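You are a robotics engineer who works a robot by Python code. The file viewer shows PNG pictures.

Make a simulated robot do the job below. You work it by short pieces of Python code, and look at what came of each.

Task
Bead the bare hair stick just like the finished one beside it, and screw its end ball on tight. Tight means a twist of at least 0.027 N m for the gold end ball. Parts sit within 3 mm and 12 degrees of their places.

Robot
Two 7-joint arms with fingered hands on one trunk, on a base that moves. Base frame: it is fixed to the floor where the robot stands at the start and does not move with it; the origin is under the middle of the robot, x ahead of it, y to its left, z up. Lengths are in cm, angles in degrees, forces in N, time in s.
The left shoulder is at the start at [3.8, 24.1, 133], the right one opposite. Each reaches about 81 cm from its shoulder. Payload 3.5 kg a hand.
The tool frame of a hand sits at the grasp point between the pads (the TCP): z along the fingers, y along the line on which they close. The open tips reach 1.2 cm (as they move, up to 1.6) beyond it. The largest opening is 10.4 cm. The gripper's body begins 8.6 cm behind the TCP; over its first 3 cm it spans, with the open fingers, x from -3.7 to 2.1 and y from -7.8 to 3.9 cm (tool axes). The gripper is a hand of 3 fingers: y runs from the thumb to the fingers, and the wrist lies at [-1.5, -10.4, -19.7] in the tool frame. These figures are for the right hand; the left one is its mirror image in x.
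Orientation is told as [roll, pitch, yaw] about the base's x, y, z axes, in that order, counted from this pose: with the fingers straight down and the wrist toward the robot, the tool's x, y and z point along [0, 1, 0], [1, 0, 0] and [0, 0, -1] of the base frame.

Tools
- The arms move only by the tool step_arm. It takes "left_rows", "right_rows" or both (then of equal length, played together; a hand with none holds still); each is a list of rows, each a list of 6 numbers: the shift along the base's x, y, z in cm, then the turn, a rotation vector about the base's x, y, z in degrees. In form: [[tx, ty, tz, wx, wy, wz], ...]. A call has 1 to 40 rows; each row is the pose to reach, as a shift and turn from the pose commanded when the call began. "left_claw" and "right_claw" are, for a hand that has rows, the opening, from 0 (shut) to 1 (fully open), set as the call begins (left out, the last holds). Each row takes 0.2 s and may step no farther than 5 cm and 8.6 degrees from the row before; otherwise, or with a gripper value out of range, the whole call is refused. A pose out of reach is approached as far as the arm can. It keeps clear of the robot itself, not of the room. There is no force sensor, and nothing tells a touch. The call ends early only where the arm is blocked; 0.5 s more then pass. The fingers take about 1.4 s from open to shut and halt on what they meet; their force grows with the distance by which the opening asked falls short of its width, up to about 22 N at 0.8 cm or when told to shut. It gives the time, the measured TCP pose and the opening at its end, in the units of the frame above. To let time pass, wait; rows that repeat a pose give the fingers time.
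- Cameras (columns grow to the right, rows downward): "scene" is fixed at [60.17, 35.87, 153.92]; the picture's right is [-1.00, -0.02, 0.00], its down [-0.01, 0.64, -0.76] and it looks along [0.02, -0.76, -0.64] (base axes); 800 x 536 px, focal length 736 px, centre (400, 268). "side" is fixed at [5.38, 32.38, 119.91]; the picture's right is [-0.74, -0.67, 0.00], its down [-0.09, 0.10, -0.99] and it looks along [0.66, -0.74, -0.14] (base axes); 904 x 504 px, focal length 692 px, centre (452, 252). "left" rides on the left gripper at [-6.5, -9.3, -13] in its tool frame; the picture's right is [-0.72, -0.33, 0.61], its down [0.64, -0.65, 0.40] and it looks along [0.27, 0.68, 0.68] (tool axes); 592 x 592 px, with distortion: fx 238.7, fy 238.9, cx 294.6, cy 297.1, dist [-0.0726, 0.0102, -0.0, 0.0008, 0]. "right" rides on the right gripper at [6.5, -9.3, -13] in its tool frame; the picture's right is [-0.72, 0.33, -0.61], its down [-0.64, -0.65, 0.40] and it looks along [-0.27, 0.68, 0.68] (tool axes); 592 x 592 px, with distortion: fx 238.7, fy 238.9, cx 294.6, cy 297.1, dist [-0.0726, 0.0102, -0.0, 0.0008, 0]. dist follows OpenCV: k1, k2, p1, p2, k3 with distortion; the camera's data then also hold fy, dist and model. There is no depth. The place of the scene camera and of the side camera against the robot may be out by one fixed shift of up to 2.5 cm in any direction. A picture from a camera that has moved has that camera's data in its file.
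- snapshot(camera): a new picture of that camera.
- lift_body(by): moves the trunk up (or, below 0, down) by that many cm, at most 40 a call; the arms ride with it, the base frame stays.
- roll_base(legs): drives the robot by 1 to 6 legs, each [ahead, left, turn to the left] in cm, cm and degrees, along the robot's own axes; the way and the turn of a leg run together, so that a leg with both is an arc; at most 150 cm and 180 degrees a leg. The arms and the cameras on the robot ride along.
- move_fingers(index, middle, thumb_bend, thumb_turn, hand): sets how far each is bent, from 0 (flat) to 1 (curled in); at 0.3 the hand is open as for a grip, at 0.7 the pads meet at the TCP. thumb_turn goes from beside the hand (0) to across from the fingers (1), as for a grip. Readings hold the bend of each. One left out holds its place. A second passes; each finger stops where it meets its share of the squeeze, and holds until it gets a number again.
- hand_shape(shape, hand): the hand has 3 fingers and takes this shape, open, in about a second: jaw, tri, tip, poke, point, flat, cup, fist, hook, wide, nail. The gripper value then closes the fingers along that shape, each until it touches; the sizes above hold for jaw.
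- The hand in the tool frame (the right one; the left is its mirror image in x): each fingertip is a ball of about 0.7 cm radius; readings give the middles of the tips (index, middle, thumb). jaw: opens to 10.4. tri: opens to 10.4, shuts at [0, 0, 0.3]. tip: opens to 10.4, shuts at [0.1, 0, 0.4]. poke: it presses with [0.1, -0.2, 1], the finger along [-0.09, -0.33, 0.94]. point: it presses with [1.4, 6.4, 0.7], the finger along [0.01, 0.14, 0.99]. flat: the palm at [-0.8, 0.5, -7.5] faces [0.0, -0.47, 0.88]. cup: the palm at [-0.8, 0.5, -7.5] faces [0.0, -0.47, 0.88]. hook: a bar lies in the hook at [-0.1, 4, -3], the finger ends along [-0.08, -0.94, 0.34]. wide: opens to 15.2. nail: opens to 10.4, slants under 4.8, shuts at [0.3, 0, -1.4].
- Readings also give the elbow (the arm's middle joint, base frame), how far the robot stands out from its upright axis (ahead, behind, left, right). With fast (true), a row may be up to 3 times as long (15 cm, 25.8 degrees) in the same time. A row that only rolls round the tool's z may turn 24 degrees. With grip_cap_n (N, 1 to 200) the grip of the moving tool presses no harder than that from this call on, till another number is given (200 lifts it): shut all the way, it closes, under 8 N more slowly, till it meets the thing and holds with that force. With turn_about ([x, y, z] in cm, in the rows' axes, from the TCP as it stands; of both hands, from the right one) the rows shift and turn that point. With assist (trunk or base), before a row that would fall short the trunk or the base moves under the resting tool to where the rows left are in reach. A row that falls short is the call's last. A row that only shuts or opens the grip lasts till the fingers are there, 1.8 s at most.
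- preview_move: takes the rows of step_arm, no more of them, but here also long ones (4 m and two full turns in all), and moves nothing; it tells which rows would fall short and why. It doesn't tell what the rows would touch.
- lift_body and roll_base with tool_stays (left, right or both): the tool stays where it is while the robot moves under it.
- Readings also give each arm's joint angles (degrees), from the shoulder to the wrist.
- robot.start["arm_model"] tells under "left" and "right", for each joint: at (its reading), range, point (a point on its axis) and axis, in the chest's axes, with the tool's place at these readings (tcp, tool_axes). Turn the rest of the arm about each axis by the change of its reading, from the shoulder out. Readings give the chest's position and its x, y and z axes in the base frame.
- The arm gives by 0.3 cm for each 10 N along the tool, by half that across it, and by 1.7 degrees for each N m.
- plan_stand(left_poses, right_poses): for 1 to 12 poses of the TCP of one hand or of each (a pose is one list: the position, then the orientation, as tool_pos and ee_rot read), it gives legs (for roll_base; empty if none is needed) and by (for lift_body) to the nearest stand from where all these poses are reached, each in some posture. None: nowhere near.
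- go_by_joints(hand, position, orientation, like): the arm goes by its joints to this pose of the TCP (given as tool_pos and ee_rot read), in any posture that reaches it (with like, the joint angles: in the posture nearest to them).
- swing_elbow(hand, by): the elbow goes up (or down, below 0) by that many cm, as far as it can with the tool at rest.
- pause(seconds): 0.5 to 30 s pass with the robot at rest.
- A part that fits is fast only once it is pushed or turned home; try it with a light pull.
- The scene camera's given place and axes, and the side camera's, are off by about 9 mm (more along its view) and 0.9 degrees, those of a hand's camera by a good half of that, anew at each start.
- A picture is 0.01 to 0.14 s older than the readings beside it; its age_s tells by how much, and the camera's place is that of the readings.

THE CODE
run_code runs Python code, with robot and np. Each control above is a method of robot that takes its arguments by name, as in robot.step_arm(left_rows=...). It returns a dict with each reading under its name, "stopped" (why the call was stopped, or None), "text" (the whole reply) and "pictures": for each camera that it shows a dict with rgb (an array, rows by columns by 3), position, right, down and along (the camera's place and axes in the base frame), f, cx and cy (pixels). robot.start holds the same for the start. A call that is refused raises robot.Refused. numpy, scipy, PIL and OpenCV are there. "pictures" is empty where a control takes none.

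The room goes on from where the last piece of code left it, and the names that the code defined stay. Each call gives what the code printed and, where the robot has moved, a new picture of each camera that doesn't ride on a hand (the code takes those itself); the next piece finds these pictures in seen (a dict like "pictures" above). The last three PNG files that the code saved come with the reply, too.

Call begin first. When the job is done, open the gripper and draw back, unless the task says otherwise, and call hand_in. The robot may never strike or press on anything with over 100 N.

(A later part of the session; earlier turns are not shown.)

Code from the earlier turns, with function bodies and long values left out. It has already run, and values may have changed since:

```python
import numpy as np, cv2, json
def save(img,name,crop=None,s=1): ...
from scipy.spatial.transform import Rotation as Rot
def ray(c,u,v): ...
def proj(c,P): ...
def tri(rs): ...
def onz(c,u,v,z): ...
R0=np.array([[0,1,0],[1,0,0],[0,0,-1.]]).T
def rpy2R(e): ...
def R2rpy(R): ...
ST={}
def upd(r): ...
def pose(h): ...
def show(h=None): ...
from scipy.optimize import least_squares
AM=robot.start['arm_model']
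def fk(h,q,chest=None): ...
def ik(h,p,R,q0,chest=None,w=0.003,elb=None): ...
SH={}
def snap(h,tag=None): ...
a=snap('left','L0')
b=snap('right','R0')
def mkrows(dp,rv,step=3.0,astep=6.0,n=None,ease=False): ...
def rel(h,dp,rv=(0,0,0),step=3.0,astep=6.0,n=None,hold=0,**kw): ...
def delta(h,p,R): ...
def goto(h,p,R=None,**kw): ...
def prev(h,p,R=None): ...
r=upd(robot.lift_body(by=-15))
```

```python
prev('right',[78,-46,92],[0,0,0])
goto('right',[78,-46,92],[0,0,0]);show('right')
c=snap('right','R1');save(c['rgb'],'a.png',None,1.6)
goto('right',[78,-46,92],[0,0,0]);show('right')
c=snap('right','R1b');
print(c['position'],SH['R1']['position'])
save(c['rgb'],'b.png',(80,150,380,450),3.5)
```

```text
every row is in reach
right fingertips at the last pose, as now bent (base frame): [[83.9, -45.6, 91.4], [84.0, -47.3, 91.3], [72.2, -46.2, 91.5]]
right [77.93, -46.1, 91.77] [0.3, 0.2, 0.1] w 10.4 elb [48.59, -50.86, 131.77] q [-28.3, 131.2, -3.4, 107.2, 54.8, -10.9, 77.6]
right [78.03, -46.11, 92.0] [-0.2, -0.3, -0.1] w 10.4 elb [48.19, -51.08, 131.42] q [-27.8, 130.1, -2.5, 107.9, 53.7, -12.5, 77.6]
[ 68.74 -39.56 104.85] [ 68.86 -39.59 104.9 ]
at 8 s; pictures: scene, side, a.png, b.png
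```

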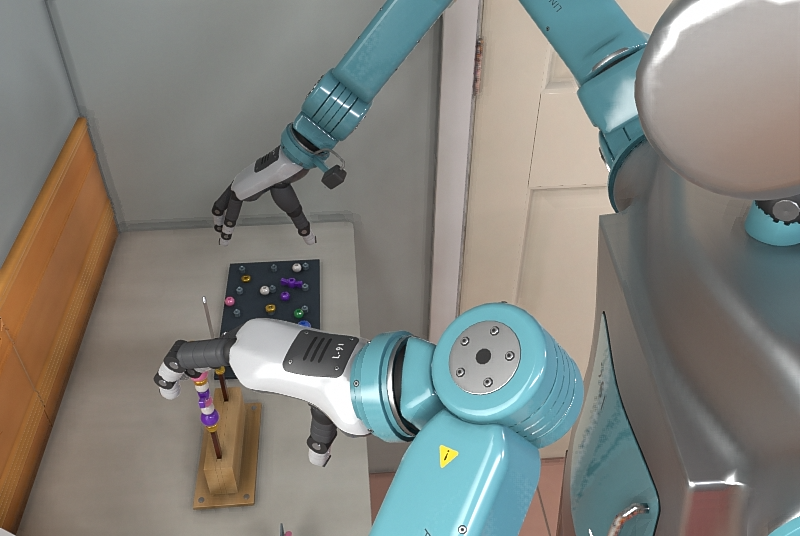

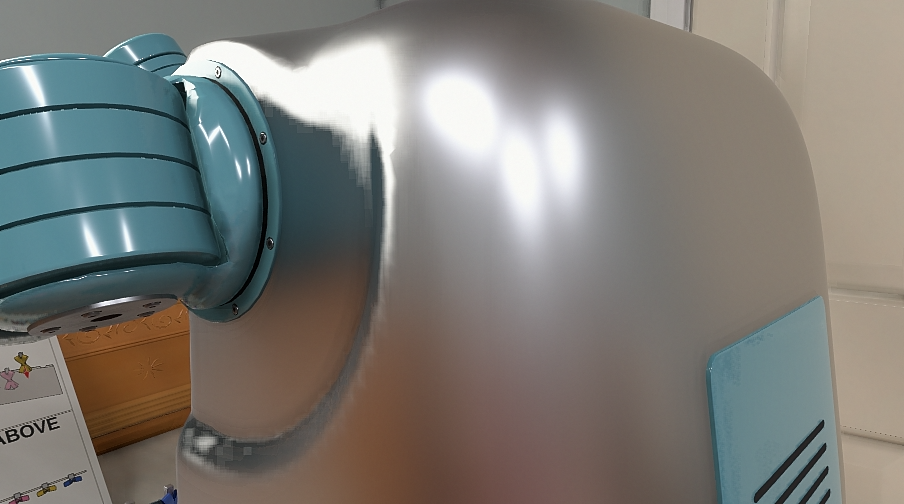

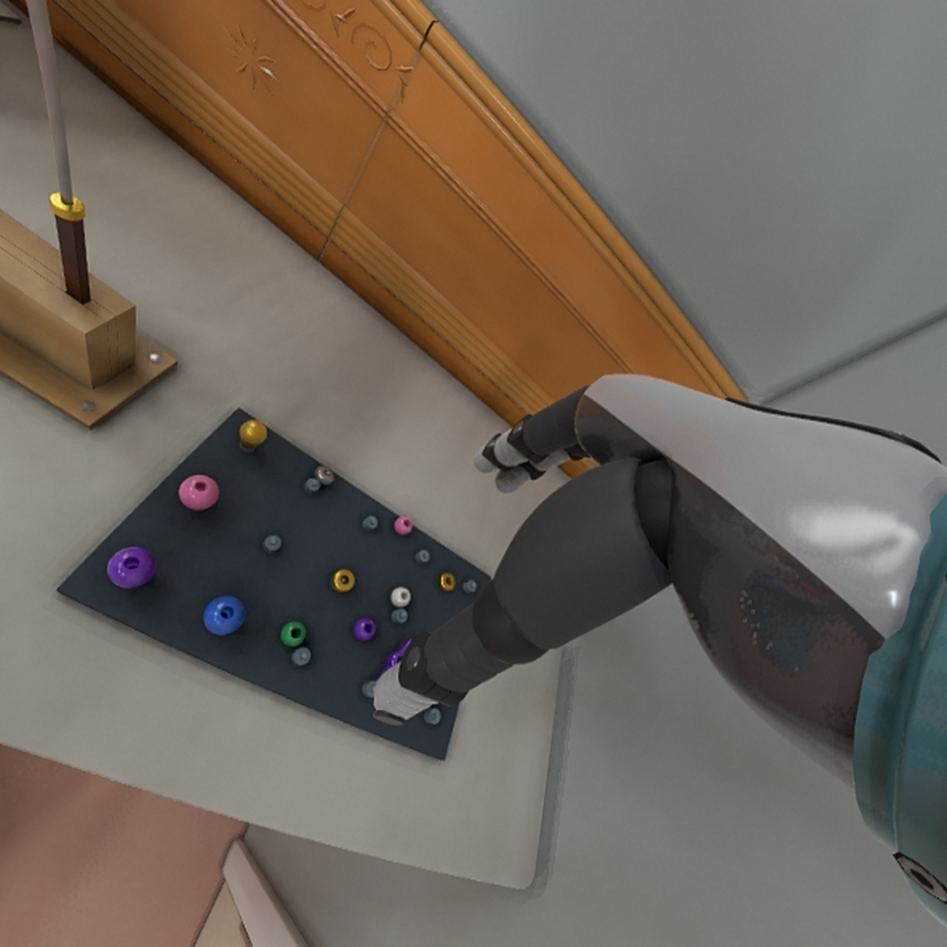

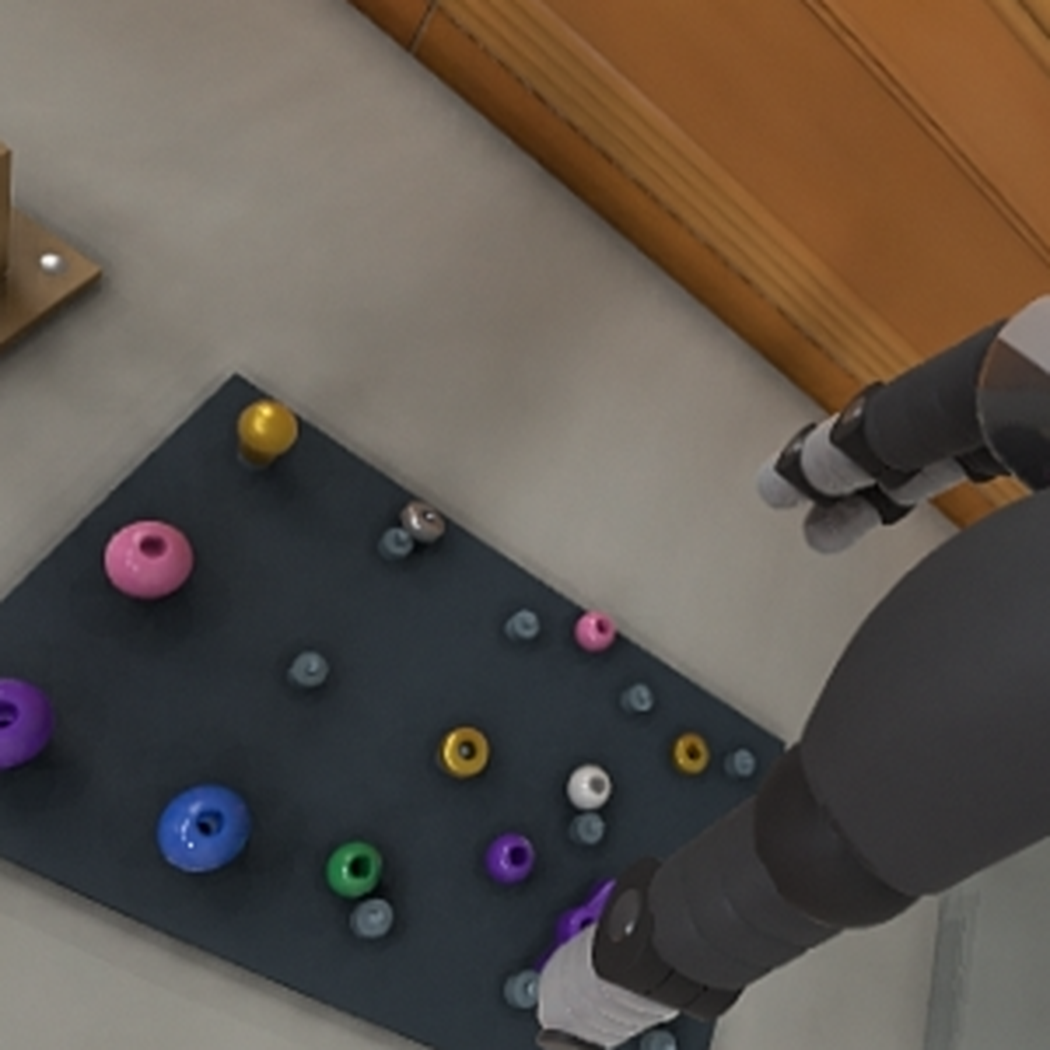

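```python
views=[([78,-50,90],[0,0,0]),([82,-53,87],[0,0,-25]),([82,-50,88],[0,0,-50]),([84,-46,87],[0,10,-25]),([84,-42,86],[0,0,0]),
([80,-40,86],[0,0,30]),([84,-42,88],[0,0,55]),([86,-46,87],[10,0,25]),([82,-50,88],[-15,0,0]),([80,-44,88],[15,0,0]),([78,-44,90],[0,18,0]),([86,-46,90],[0,-18,0]),([74,-40,88],[0,0,0]),([76,-42,97],[0,0,10]),([76,-36,104],[0,0,20])]
CAL=[]
for i,(p,e) in enumerate(views):
    q,err,P=ik('right',np.array(p,float),rpy2R(e),np.array(ST['right_joint angles']))
    goto('right',p,e,hold=1)
    c=snap('right','C%d'%i);CAL.append(c)
    print(i,ST['right_tool_pos'],ST['right_ee_rot'],ST['right_elbow'],ST['chest position'])
    if ST['right_elbow'][1]<-60 or ST['stopped']: print('halt');break
def mosaic(ims,cols,name,s=1):
    h,w=ims[0].shape[:2];rows=(len(ims)+cols-1)//cols
    M=np.zeros((rows*h,cols*w,3),np.uint8)
    for i,m in enumerate(ims): M[i//cols*h:i//cols*h+m.shape[0],i%cols*w:i%cols*w+m.shape[1]]=m
    save(M,name,None,s)
mosaic([c['rgb'] for c in CAL[:6]],3,'a.png')
mosaic([c['rgb'] for c in CAL[6:]],3,'b.png')
```

```text
0 [78.03, -49.91, 90.0] [-0.1, 0.1, 0.1] [49.0, -51.33, 130.44] [32.5, -3.99, 118.03]
1 [81.99, -52.94, 87.03] [0.2, 0.0, -25.5] [51.95, -51.29, 126.08] [32.48, -4.02, 118.03]
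2 [81.94, -50.01, 87.85] [-0.1, -0.1, -49.8] [54.58, -49.18, 126.79] [32.49, -4.02, 118.03]
3 [84.27, -46.16, 87.08] [0.1, 10.0, -24.7] [55.78, -48.48, 125.32] [32.49, -4.02, 118.03]
4 [83.85, -41.87, 86.06] [0.0, -0.1, 0.0] [53.64, -50.55, 124.38] [32.48, -4.02, 118.03]
5 [79.98, -40.15, 85.95] [-0.2, 0.0, 30.0] [55.0, -47.56, 128.18] [32.47, -4.04, 118.03]
6 [84.18, -41.93, 87.88] [0.2, 0.2, 55.0] [58.0, -45.4, 125.07] [32.51, -4.02, 118.02]
7 [85.65, -45.97, 87.05] [10.0, -0.1, 24.8] [57.39, -47.1, 122.84] [32.51, -4.05, 117.58]
8 [82.18, -49.98, 88.13] [-15.3, 0.2, -0.1] [55.07, -46.22, 130.21] [32.52, -4.03, 117.58]
9 [80.05, -44.05, 87.95] [15.2, -0.2, 0.1] [50.6, -51.5, 127.38] [32.53, -4.01, 117.58]
10 [78.21, -44.05, 89.66] [2.5, 15.6, 0.7] [55.06, -44.78, 132.42] [32.49, -4.03, 117.58]
11 [86.07, -46.12, 90.04] [-0.2, -17.9, -0.1] [51.49, -51.19, 126.53] [32.44, -4.08, 117.68]
12 [73.84, -39.78, 87.93] [-0.2, 0.1, -0.3] [51.29, -48.68, 131.96] [32.61, -3.92, 117.43]
13 [76.19, -42.3, 97.22] [0.1, 0.0, 10.2] [47.41, -46.36, 137.64] [32.59, -3.94, 117.43]
14 [75.96, -35.94, 103.9] [-0.1, -0.2, 20.3] [44.49, -44.79, 140.34] [32.58, -3.95, 117.48]
at 31 s; pictures: scene, side, a.png, b.png
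```

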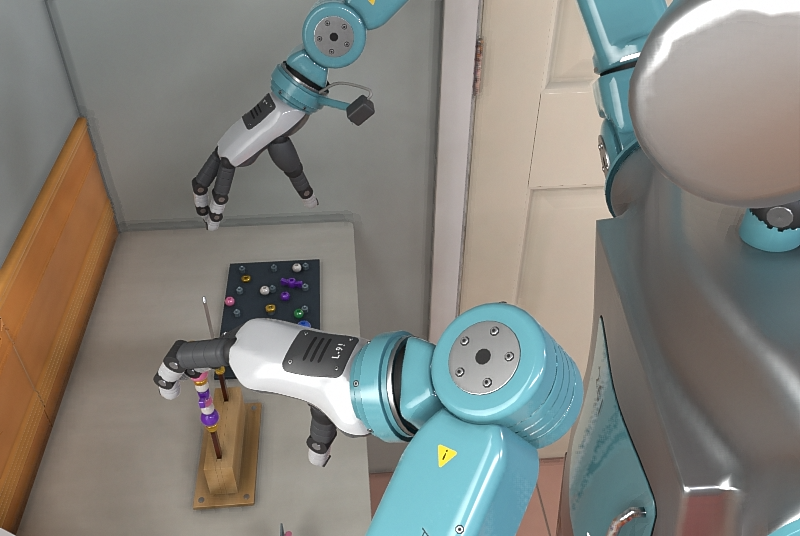

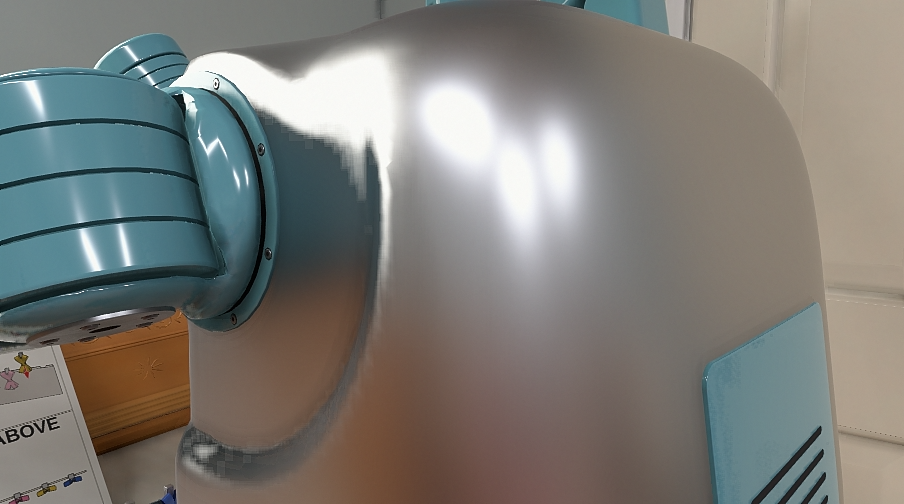

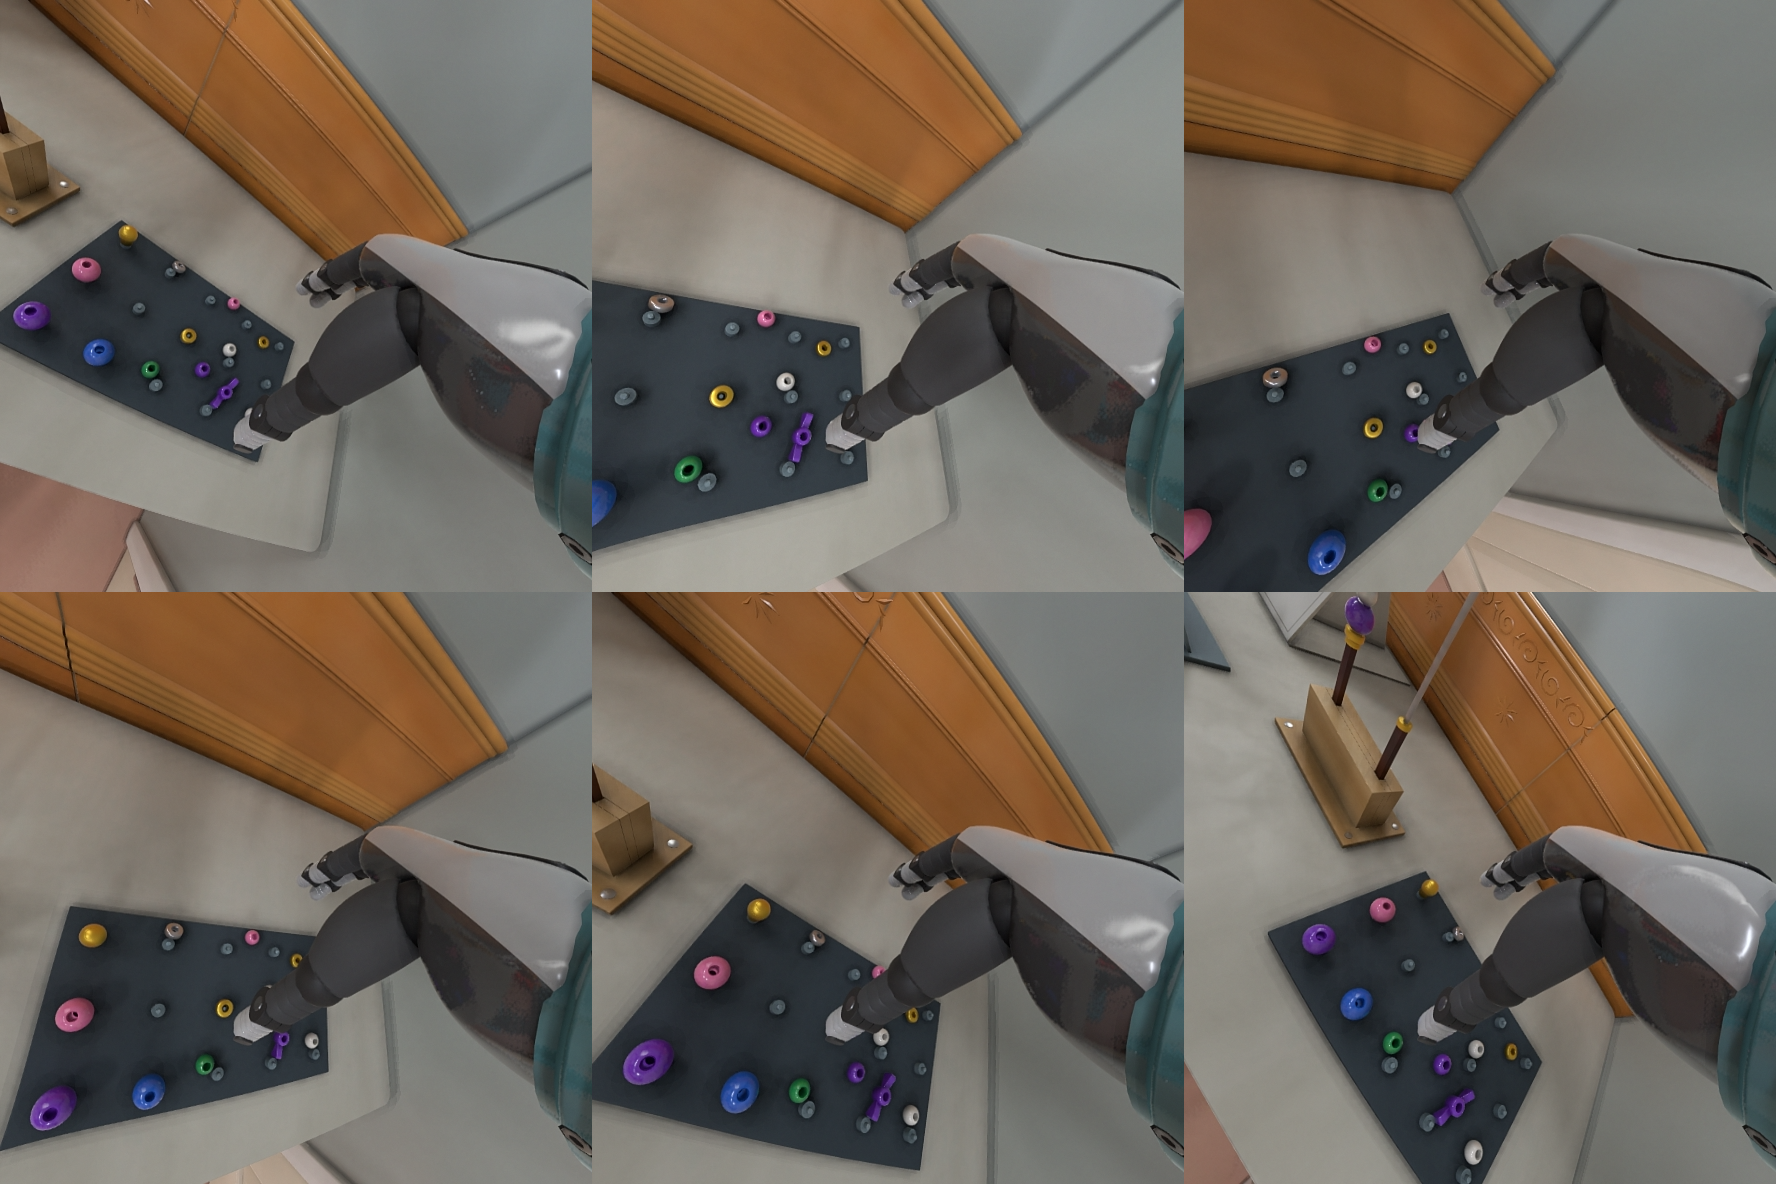

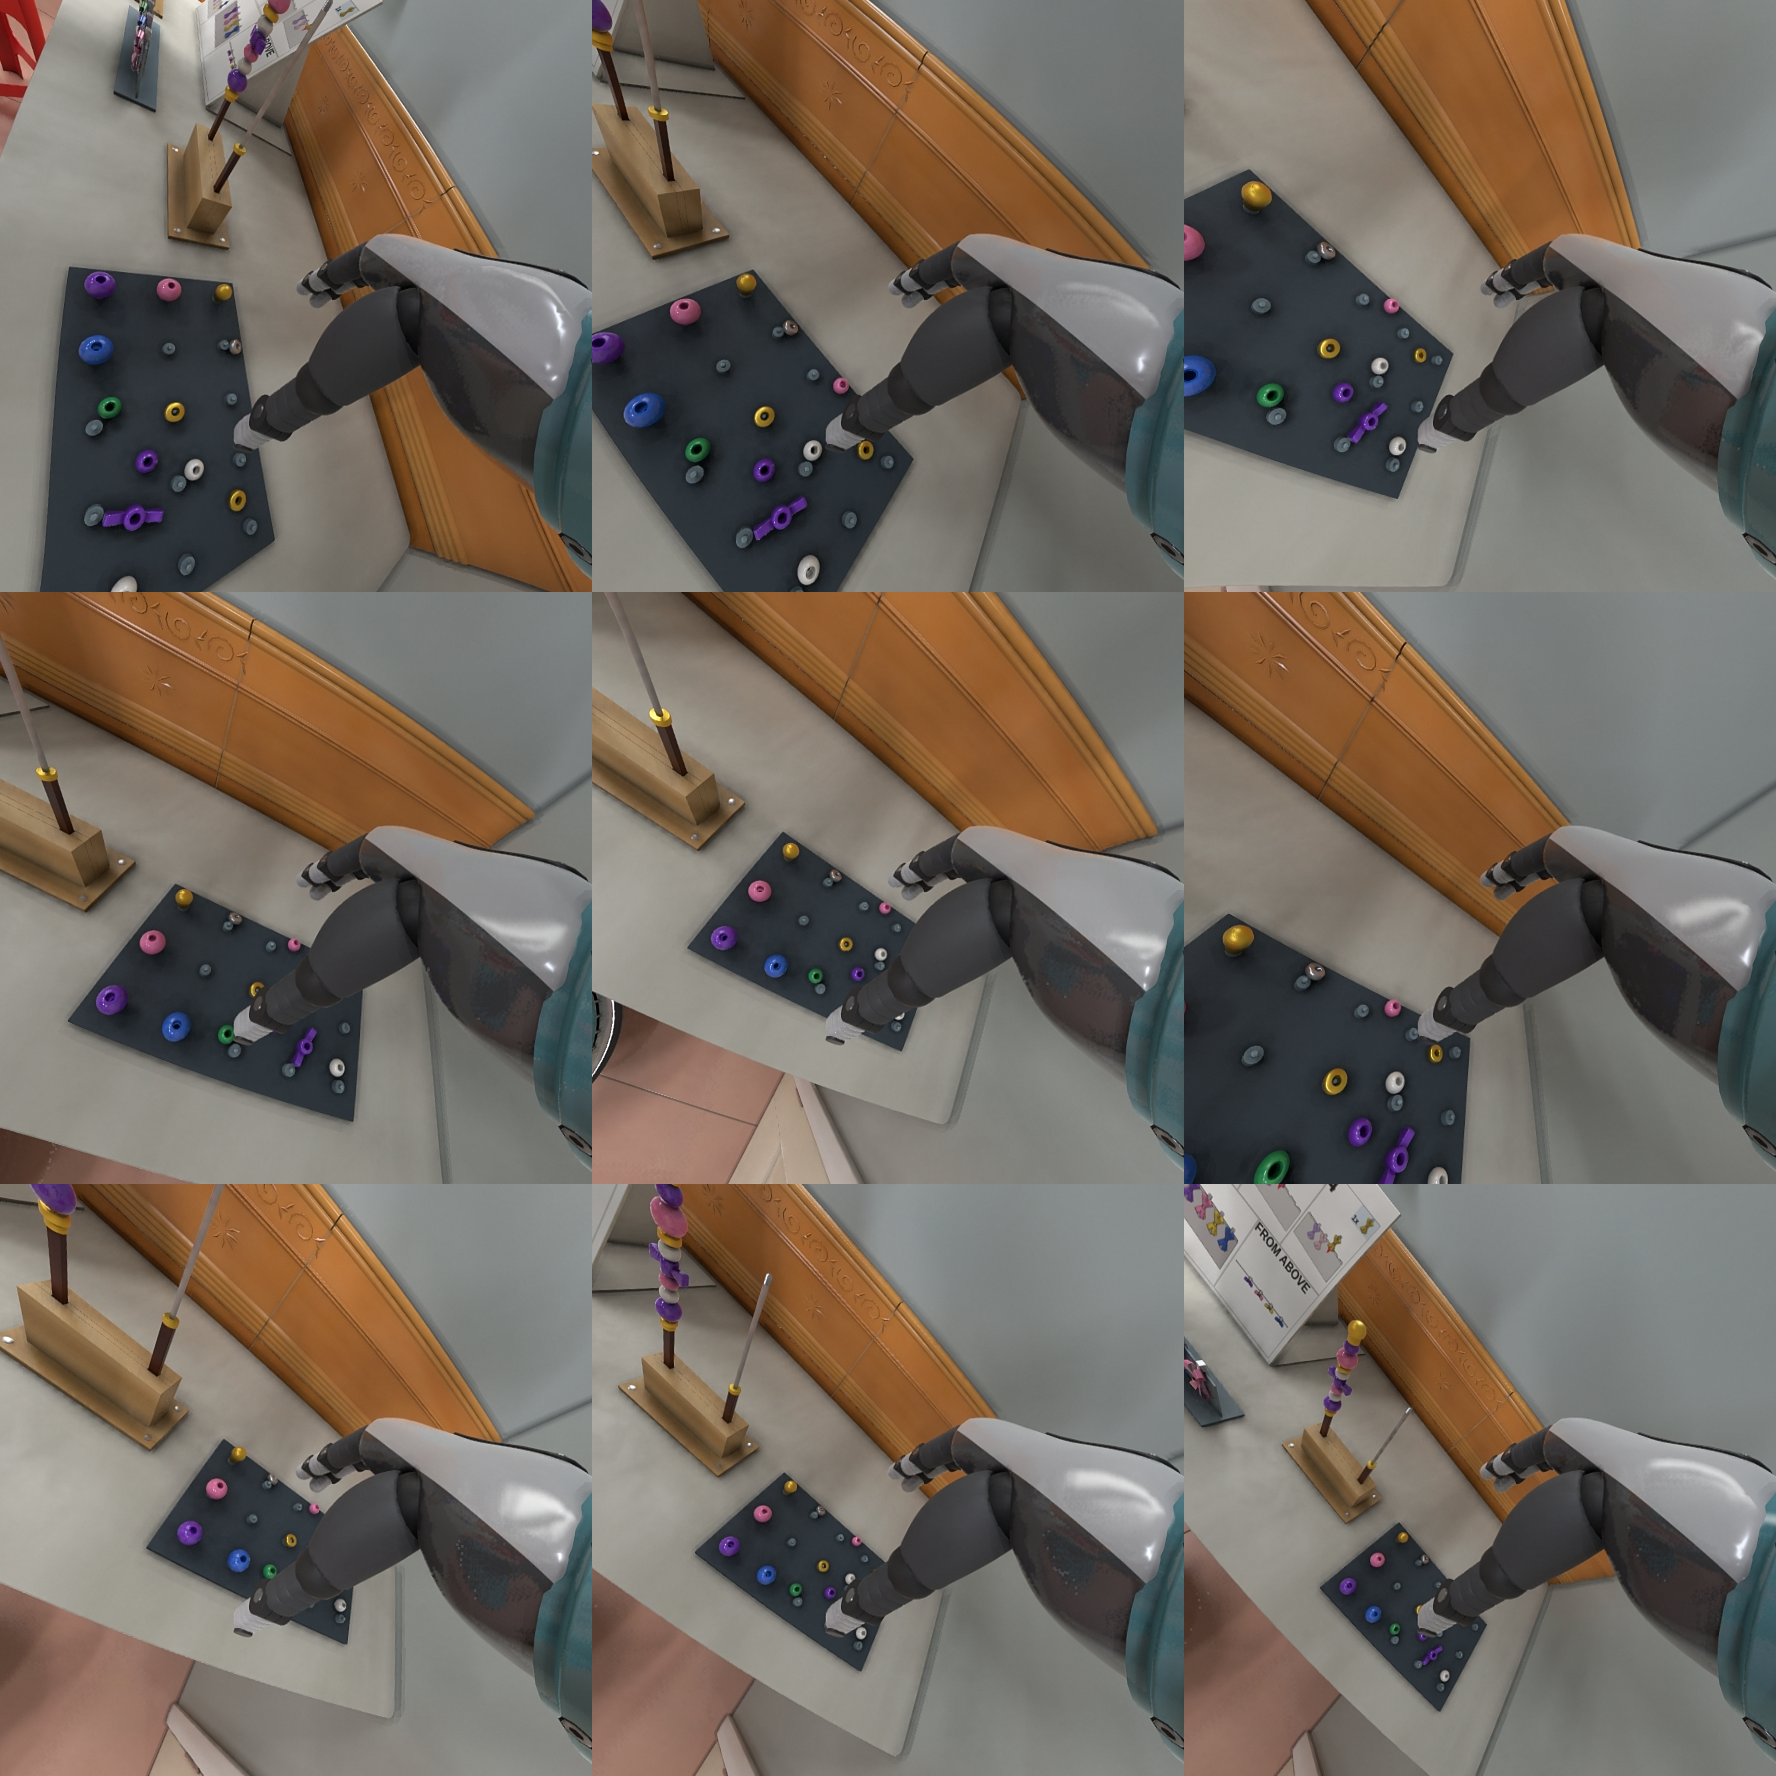

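```python
from scipy.ndimage import map_coordinates, gaussian_filter
def vcam(c,P,half,n=240,up=(0,0,1)):
    o=np.array(c['position'],float);a=np.array(P,float)-o;d=np.linalg.norm(a);a/=d
    r=np.cross(a,up)
    if np.linalg.norm(r)<1e-3: r=np.cross(a,[1,0,0])
    r/=np.linalg.norm(r);dn=np.cross(a,r)
    f=n/2/(half/d)
    g=(np.arange(n)-(n-1)/2)/f
    X,Y=np.meshgrid(g,g)
    D=o+(a+X[...,None]*r+Y[...,None]*dn).reshape(-1,3)
    uv=proj(c,D).reshape(n,n,2).astype(np.float32)+np.float32(PXO)
    im=cv2.remap(c['rgb'],uv[...,0],uv[...,1],cv2.INTER_CUBIC)
    return dict(rgb=im,position=o,right=r,down=dn,along=a,f=f,cx=(n-1)/2,cy=(n-1)/2,d=d)
PXO=0.0
def fitcirc(x,y,w=None):
    A=np.c_[2*x,2*y,np.ones_like(x)];b=x*x+y*y
    s=np.linalg.lstsq(A,b,rcond=None)[0];return s[0],s[1],np.sqrt(s[2]+s[0]**2+s[1]**2)
def colmask(im,kind):
    f=im.astype(float);R,G,B=f[...,0],f[...,1],f[...,2]
    if kind=='pink': return (R>G*1.35)&(B>G*1.05)&(R>B*1.1)&(R>70)
    if kind=='purple': return (B>G*1.7)&(R>G*1.25)&(B>R*1.15)&(B>45)
    if kind=='blue': return (B>R*1.9)&(B>G*1.35)&(B>70)
    if kind=='green': return (G>R*1.6)&(G>B*1.25)&(G>40)
    if kind=='gold': return (R>B*2.2)&(G>B*1.7)&(R>60)&(G>R*0.6)
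    if kind=='white': return (f.min(2)>115)&(f.max(2)-f.min(2)<30)
def edgefit(v,x0,y0,r0,span=0.25,angs=None,tol=None):
    im=gaussian_filter(v['rgb'].astype(float),(1.5,1.5,0))
    if angs is None: angs=np.arange(0,360,5)
    th=np.radians(angs)
    if tol is None: tol=0.025*v['f']/v['d']
    for it in range(2):
        rr=np.arange(r0*(1-span),r0*(1+span),0.25)
        X=x0+np.cos(th)[:,None]*rr;Y=y0+np.sin(th)[:,None]*rr
        prof=np.stack([map_coordinates(im[...,k],[Y,X],order=1,mode='nearest') for k in range(3)],-1)
        g=np.linalg.norm(np.gradient(prof,axis=1),axis=2)
        j=g.argmax(1);ok=(j>0)&(j<len(rr)-1)
        x=X[np.arange(len(th)),j][ok];y=Y[np.arange(len(th)),j][ok]
        if len(x)<8: return None
        s=least_squares(lambda p:np.hypot(x-p[0],y-p[1])-p[2],[x0,y0,r0],loss='cauchy',f_scale=tol*0.6)
        x0,y0,r0=s.x;inl=np.abs(s.fun)<tol;span*=0.7
    return x0,y0,r0,inl.sum()/len(th)
def detect(c,P,rad,kind,search=1.2):
    pc=np.array(P)-c['position']
    if pc@c['along']<0.5*np.linalg.norm(pc): return None
    uv=proj(c,P)
    if uv.min()<12 or uv.max()>580: return None
    v=vcam(c,P,rad+search,200);sc=v['f']/v['d']
    m=colmask(v['rgb'],kind).astype(np.uint8)
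    n,lab,st,cen=cv2.connectedComponentsWithStats(m)
    best=None
    for i in range(1,n):
        pts=np.argwhere(lab==i)[:,::-1].astype(np.float32)
        (x,y),r=cv2.minEnclosingCircle(pts)
        if not(0.75<r/(rad*sc)<1.3): continue
        dd=np.hypot(x-100,y-100)
        if best is None or dd<best[0]: best=(dd,x,y,r)
    if best is None: return None
    e=edgefit(v,*best[1:])
    if e is None or e[3]<0.7: return None
    o,d=ray(v,e[0],e[1])
    return dict(uv=proj(c,o+d*10),ang=e[2]/v['f'],q=e[3],v=v,e=e)
LM={'Pink':([77.4,-34.5,81],0.85,'pink'),'Purple':([72.6,-35.1,81],0.85,'purple'),'Blue':([73.2,-40,81],0.85,'blue'),'ball':([82.3,-34,81.5],0.65,'gold'),
'white1':([76.2,-54.4,80],0.6,'white'),'white2':([80.3,-48.8,80],0.6,'white'),'pink':([85.1,-46.2,80],0.6,'pink'),'purple':([77,-47.5,80],0.6,'purple'),'green':([74.3,-42.8,80],0.6,'green')}
def detall(cs,LM,search=1.5):
    obs=[]
    for i,c in enumerate(cs):
        for k,(P,rad,kind) in LM.items():
            d=detect(c,P,rad,kind,search)
            if d: obs.append((i,k,d))
    return obs
CAL=CAL+[SH['R1'],SH['R1b']]
obs=detall(CAL,LM)
for k in LM:
    o=[(i,d) for i,kk,d in obs if kk==k]
    if len(o)>1:
        p,e=tri([ray(CAL[i],*d['uv']) for i,d in o]);print(k,len(o),p,np.round(np.mean([d['ang']*np.linalg.norm(p-CAL[i]['position']) for i,d in o]),3),e)
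```

```text
Pink 13 [ 77.54 -34.6   80.06] 1.013 [0.18, 0.22, 0.07, 0.3, 0.35, 0.24, 0.09, 0.19, 0.2, 0.14, 0.12, 0.26, 0.05]
Purple 12 [ 72.47 -35.13  80.05] 1.016 [0.18, 0.19, 0.1, 0.32, 0.35, 0.09, 0.17, 0.18, 0.12, 0.09, 0.25, 0.05]
Blue 14 [ 72.98 -40.22  79.98] 1.013 [0.2, 0.22, 0.15, 0.13, 0.35, 0.38, 0.28, 0.1, 0.15, 0.2, 0.12, 0.06, 0.25, 0.06]
ball 6 [ 82.82 -34.01  79.98] 0.826 [0.19, 0.12, 0.18, 0.19, 0.16, 0.21]
white1 9 [ 75.83 -54.71  79.15] 0.701 [0.21, 0.1, 0.32, 0.23, 0.08, 0.11, 0.15, 0.22, 0.15]
white2 13 [ 80.27 -49.18  78.83] 0.709 [0.24, 0.29, 0.19, 0.2, 0.4, 0.42, 0.23, 0.05, 0.13, 0.11, 0.2, 0.25, 0.1]
pink 8 [ 85.45 -46.5   78.63] 0.717 [0.25, 0.11, 0.07, 0.25, 0.08, 0.1, 0.14, 0.18]
purple 11 [ 76.82 -47.86  79.21] 0.692 [0.2, 0.3, 0.12, 0.34, 0.45, 0.24, 0.08, 0.17, 0.13, 0.26, 0.11]
green 17 [ 74.27 -44.06  79.06] 0.702 [0.18, 0.29, 0.22, 0.12, 0.15, 0.39, 0.42, 0.28, 0.06, 0.07, 0.14, 0.12, 0.2, 0.14, 0.06, 0.23, 0.06]
at 31 s; pictures: none, as the robot has not moved
```

```python
LM={'Pink':([77.54,-34.6,80.06],1.0,'pink'),'Purple':([72.47,-35.13,80.05],1.0,'purple'),'Blue':([72.98,-40.22,80],1.0,'blue'),'ball':([82.82,-34,80],0.8,'gold'),
'white1':([75.83,-54.7,79.1],0.7,'white'),'white2':([80.27,-49.18,78.9],0.7,'white'),'pink':([85.45,-46.5,78.7],0.7,'pink'),'purple':([76.82,-47.86,79.1],0.7,'purple'),'green':([74.27,-44.06,79.06],0.7,'green')}
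obs=detall(CAL,LM,1.0)
def camR(c):
    M=np.c_[c['right'],c['down'],c['along']];u,s,vt=np.linalg.svd(M);return u@vt
def withpose(c,p,R):
    d=dict(c);d['position']=np.array(p);d['right'],d['down'],d['along']=R.T;return d
# nominal mount, averaged
def nominal(cs):
    t=np.mean([c['tR'].T@(c['position']-c['tp']) for c in cs],0)
    R=Rot.from_matrix([c['tR'].T@camR(c) for c in cs]).mean().as_matrix()
    print('mount scatter',np.std([c['tR'].T@(c['position']-c['tp']) for c in cs],0),np.std([Rot.from_matrix(R.T@c['tR'].T@camR(c)).as_rotvec(degrees=True) for c in cs],0))
    return t,R
tN,RN=nominal(CAL);print(tN,RN)
def bundle(cs,obs,LM,tN,RN,src='cam',sp=0.06,sr=0.15,fixLM=False):
    keys=list(LM);nk=len(keys);n=len(cs)
    base=[]
    for c in cs:
        if src=='cam':
            Rt=camR(c)@RN.T;base.append((c['position']-Rt@tN,Rt))
        else: base.append((c['tp'],c['tR']))
    oi=np.array([o[0] for o in obs]);ok=np.array([keys.index(o[1]) for o in obs])
    c0=withpose(cs[0],np.zeros(3),np.eye(3))
    dirs=np.array([ray(c0,*o[2]['uv'])[1] for o in obs])
    bp=np.array([b[0] for b in base]);bR=np.array([b[1] for b in base]);L0=np.array([LM[k][0] for k in keys],float)
    def un(x):
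        t=tN+x[:3];R=RN@Rot.from_rotvec(np.radians(x[3:6])).as_matrix()
        L=L0+x[6:6+3*nk].reshape(-1,3);e=x[6+3*nk:].reshape(-1,6)
        Rt=Rot.from_rotvec(np.radians(e[:,3:])).as_matrix()@bR;pt=bp+e[:,:3]
        return t,R,L,e,pt+Rt@t,Rt@R
    def f(x):
        t,R,L,e,pc,Rc=un(x)
        d=np.einsum('nji,nj->ni',Rc[oi],L[ok]-pc[oi]);d/=np.linalg.norm(d,axis=1)[:,None]
        return np.r_[((d-dirs)*238/0.2).ravel(),(e[:,:3]/sp).ravel(),(e[:,3:]/sr).ravel(),x[:3]/0.5,x[3:6]/0.6,x[6:6+3*nk]/(0.01 if fixLM else 5)]
    s=least_squares(f,np.zeros(6+3*nk+6*n),loss='soft_l1',f_scale=2)
    t,R,L,e,pc,Rc=un(s.x)
    cov=np.linalg.inv(s.jac.T@s.jac)
    print(src,'cost',s.cost,'px rms',np.sqrt((s.fun[:3*len(obs)]**2).sum()/len(obs))*0.2,'mount',s.x[:6],'+-',np.sqrt(np.diag(cov))[:6],'pose rms',e.std(0))
    return t,R,dict(zip(keys,L)),[withpose(c,pc[i],Rc[i]) for i,c in enumerate(cs)],e
for src in('tool','cam'):
    t,R,L,CB,e=bundle(CAL,obs,LM,tN,RN,src)
    for k in L: print(k,L[k],np.round(np.mean([d['ang']*np.linalg.norm(L[k]-CB[i]['position']) for i,kk,d in obs if kk==k]),3))
```

```text
mount scatter [0.09 0.07 0.08] [0.08 0.07 0.1 ]
[  6.51  -9.18 -13.08] [[-0.72 -0.64 -0.27]
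 [ 0.33 -0.65  0.68]
 [-0.61  0.4   0.68]]
tool cost 24.38713367551201 px rms 0.06799925937173795 mount [-0.15  0.41  0.43 -0.34  0.43  0.09] +- [0.08 0.07 0.12 0.15 0.15 0.18] pose rms [0.06 0.05 0.03 0.05 0.06 0.05]
Pink [ 77.89 -34.93  80.05] 0.994
Purple [ 72.9  -35.42  80.06] 0.997
Blue [ 73.37 -40.42  80.05] 0.992
ball [ 82.9  -34.45  80.45] 0.794
white1 [ 76.12 -54.74  79.1 ] 0.693
white2 [ 80.41 -49.22  79.1 ] 0.69
pink [ 85.33 -46.68  79.09] 0.692
purple [ 77.12 -47.98  79.17] 0.683
green [ 74.61 -44.22  79.14] 0.688
cam cost 20.35117703722402 px rms 0.06572971241355671 mount [-0.23  0.42  0.31 -0.18  0.55 -0.11] +- [0.07 0.07 0.12 0.15 0.15 0.17] pose rms [0.04 0.04 0.04 0.05 0.04 0.06]
Pink [ 77.92 -35.08  80.29] 0.99
Purple [ 72.94 -35.57  80.28] 0.992
Blue [ 73.43 -40.55  80.29] 0.987
ball [ 82.89 -34.58  80.7 ] 0.789
white1 [ 76.22 -54.8   79.38] 0.69
white2 [ 80.47 -49.29  79.39] 0.686
pink [ 85.36 -46.75  79.38] 0.689
purple [ 77.2  -48.06  79.43] 0.68
green [ 74.68 -44.33  79.39] 0.685
at 31 s; pictures: none, as the robot has not moved
```

```python
tR_,RR_,L,CB,e=bundle(CAL,obs,LM,tN,RN,'tool',0.05,0.07)
MOUNT={'right':(tR_,RR_)}
for k in L: print(k,L[k])
def ortho(c,z,x0,x1,y0,y1,s=50,grid=True):
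    xs=x1-(np.arange(int((x1-x0)*s))+.5)/s;ys=y1-(np.arange(int((y1-y0)*s))+.5)/s
    Y,X=np.meshgrid(ys,xs)
    uv=proj(c,np.c_[X.ravel(),Y.ravel(),np.full(X.size,z)]).reshape(*X.shape,2).astype(np.float32)
    im=cv2.remap(c['rgb'],uv[...,0],uv[...,1],cv2.INTER_CUBIC)
    im=(255*(im/255.)**0.7).astype(np.uint8)
    if grid:
        for x in range(int(np.ceil(x0)),int(x1)+1):
            r=int((x1-x)*s);cv2.line(im,(0,r),(12,r),(255,255,0),1);cv2.putText(im,str(x),(14,r+4),0,0.4,(255,255,0),1)
        for y in range(int(np.ceil(y0)),int(y1)+1):
            r=int((y1-y)*s);cv2.line(im,(r,0),(r,12),(255,255,0),1);cv2.putText(im,str(y),(r-12,24),0,0.4,(255,255,0),1)
    return im
save(ortho(CB[6],79.05,70,88,-58,-31),'a.png')
save(ortho(CB[8],79.05,70,88,-58,-31),'b.png')
ims=[vcam(CB[i],P,2.2,400)['rgb'] for i,P in[(8,L['ball']),(11,L['ball']),(12,L['ball']),(6,[76.5,-51.3,79]),(0,[76.5,-51.3,79]),(13,[79.7,-24,100]),(6,[79.7,-24,100]),(6,[78.7,-44.8,79.3])]]
mosaic(ims,4,'c.png')
```

```text
tool cost 34.777800771278834 px rms 0.08111383170449946 mount [-0.15  0.42  0.45 -0.33  0.44  0.11] +- [0.06 0.06 0.1  0.12 0.12 0.15] pose rms [0.07 0.05 0.03 0.02 0.02 0.03]
Pink [ 77.9  -34.93  80.04]
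Purple [ 72.91 -35.42  80.05]
Blue [ 73.38 -40.42  80.05]
ball [ 82.9  -34.45  80.44]
white1 [ 76.13 -54.74  79.09]
white2 [ 80.41 -49.22  79.1 ]
pink [ 85.33 -46.68  79.09]
purple [ 77.13 -47.97  79.16]
green [ 74.62 -44.21  79.13]
at 31 s; pictures: a.png, b.png, c.png
```

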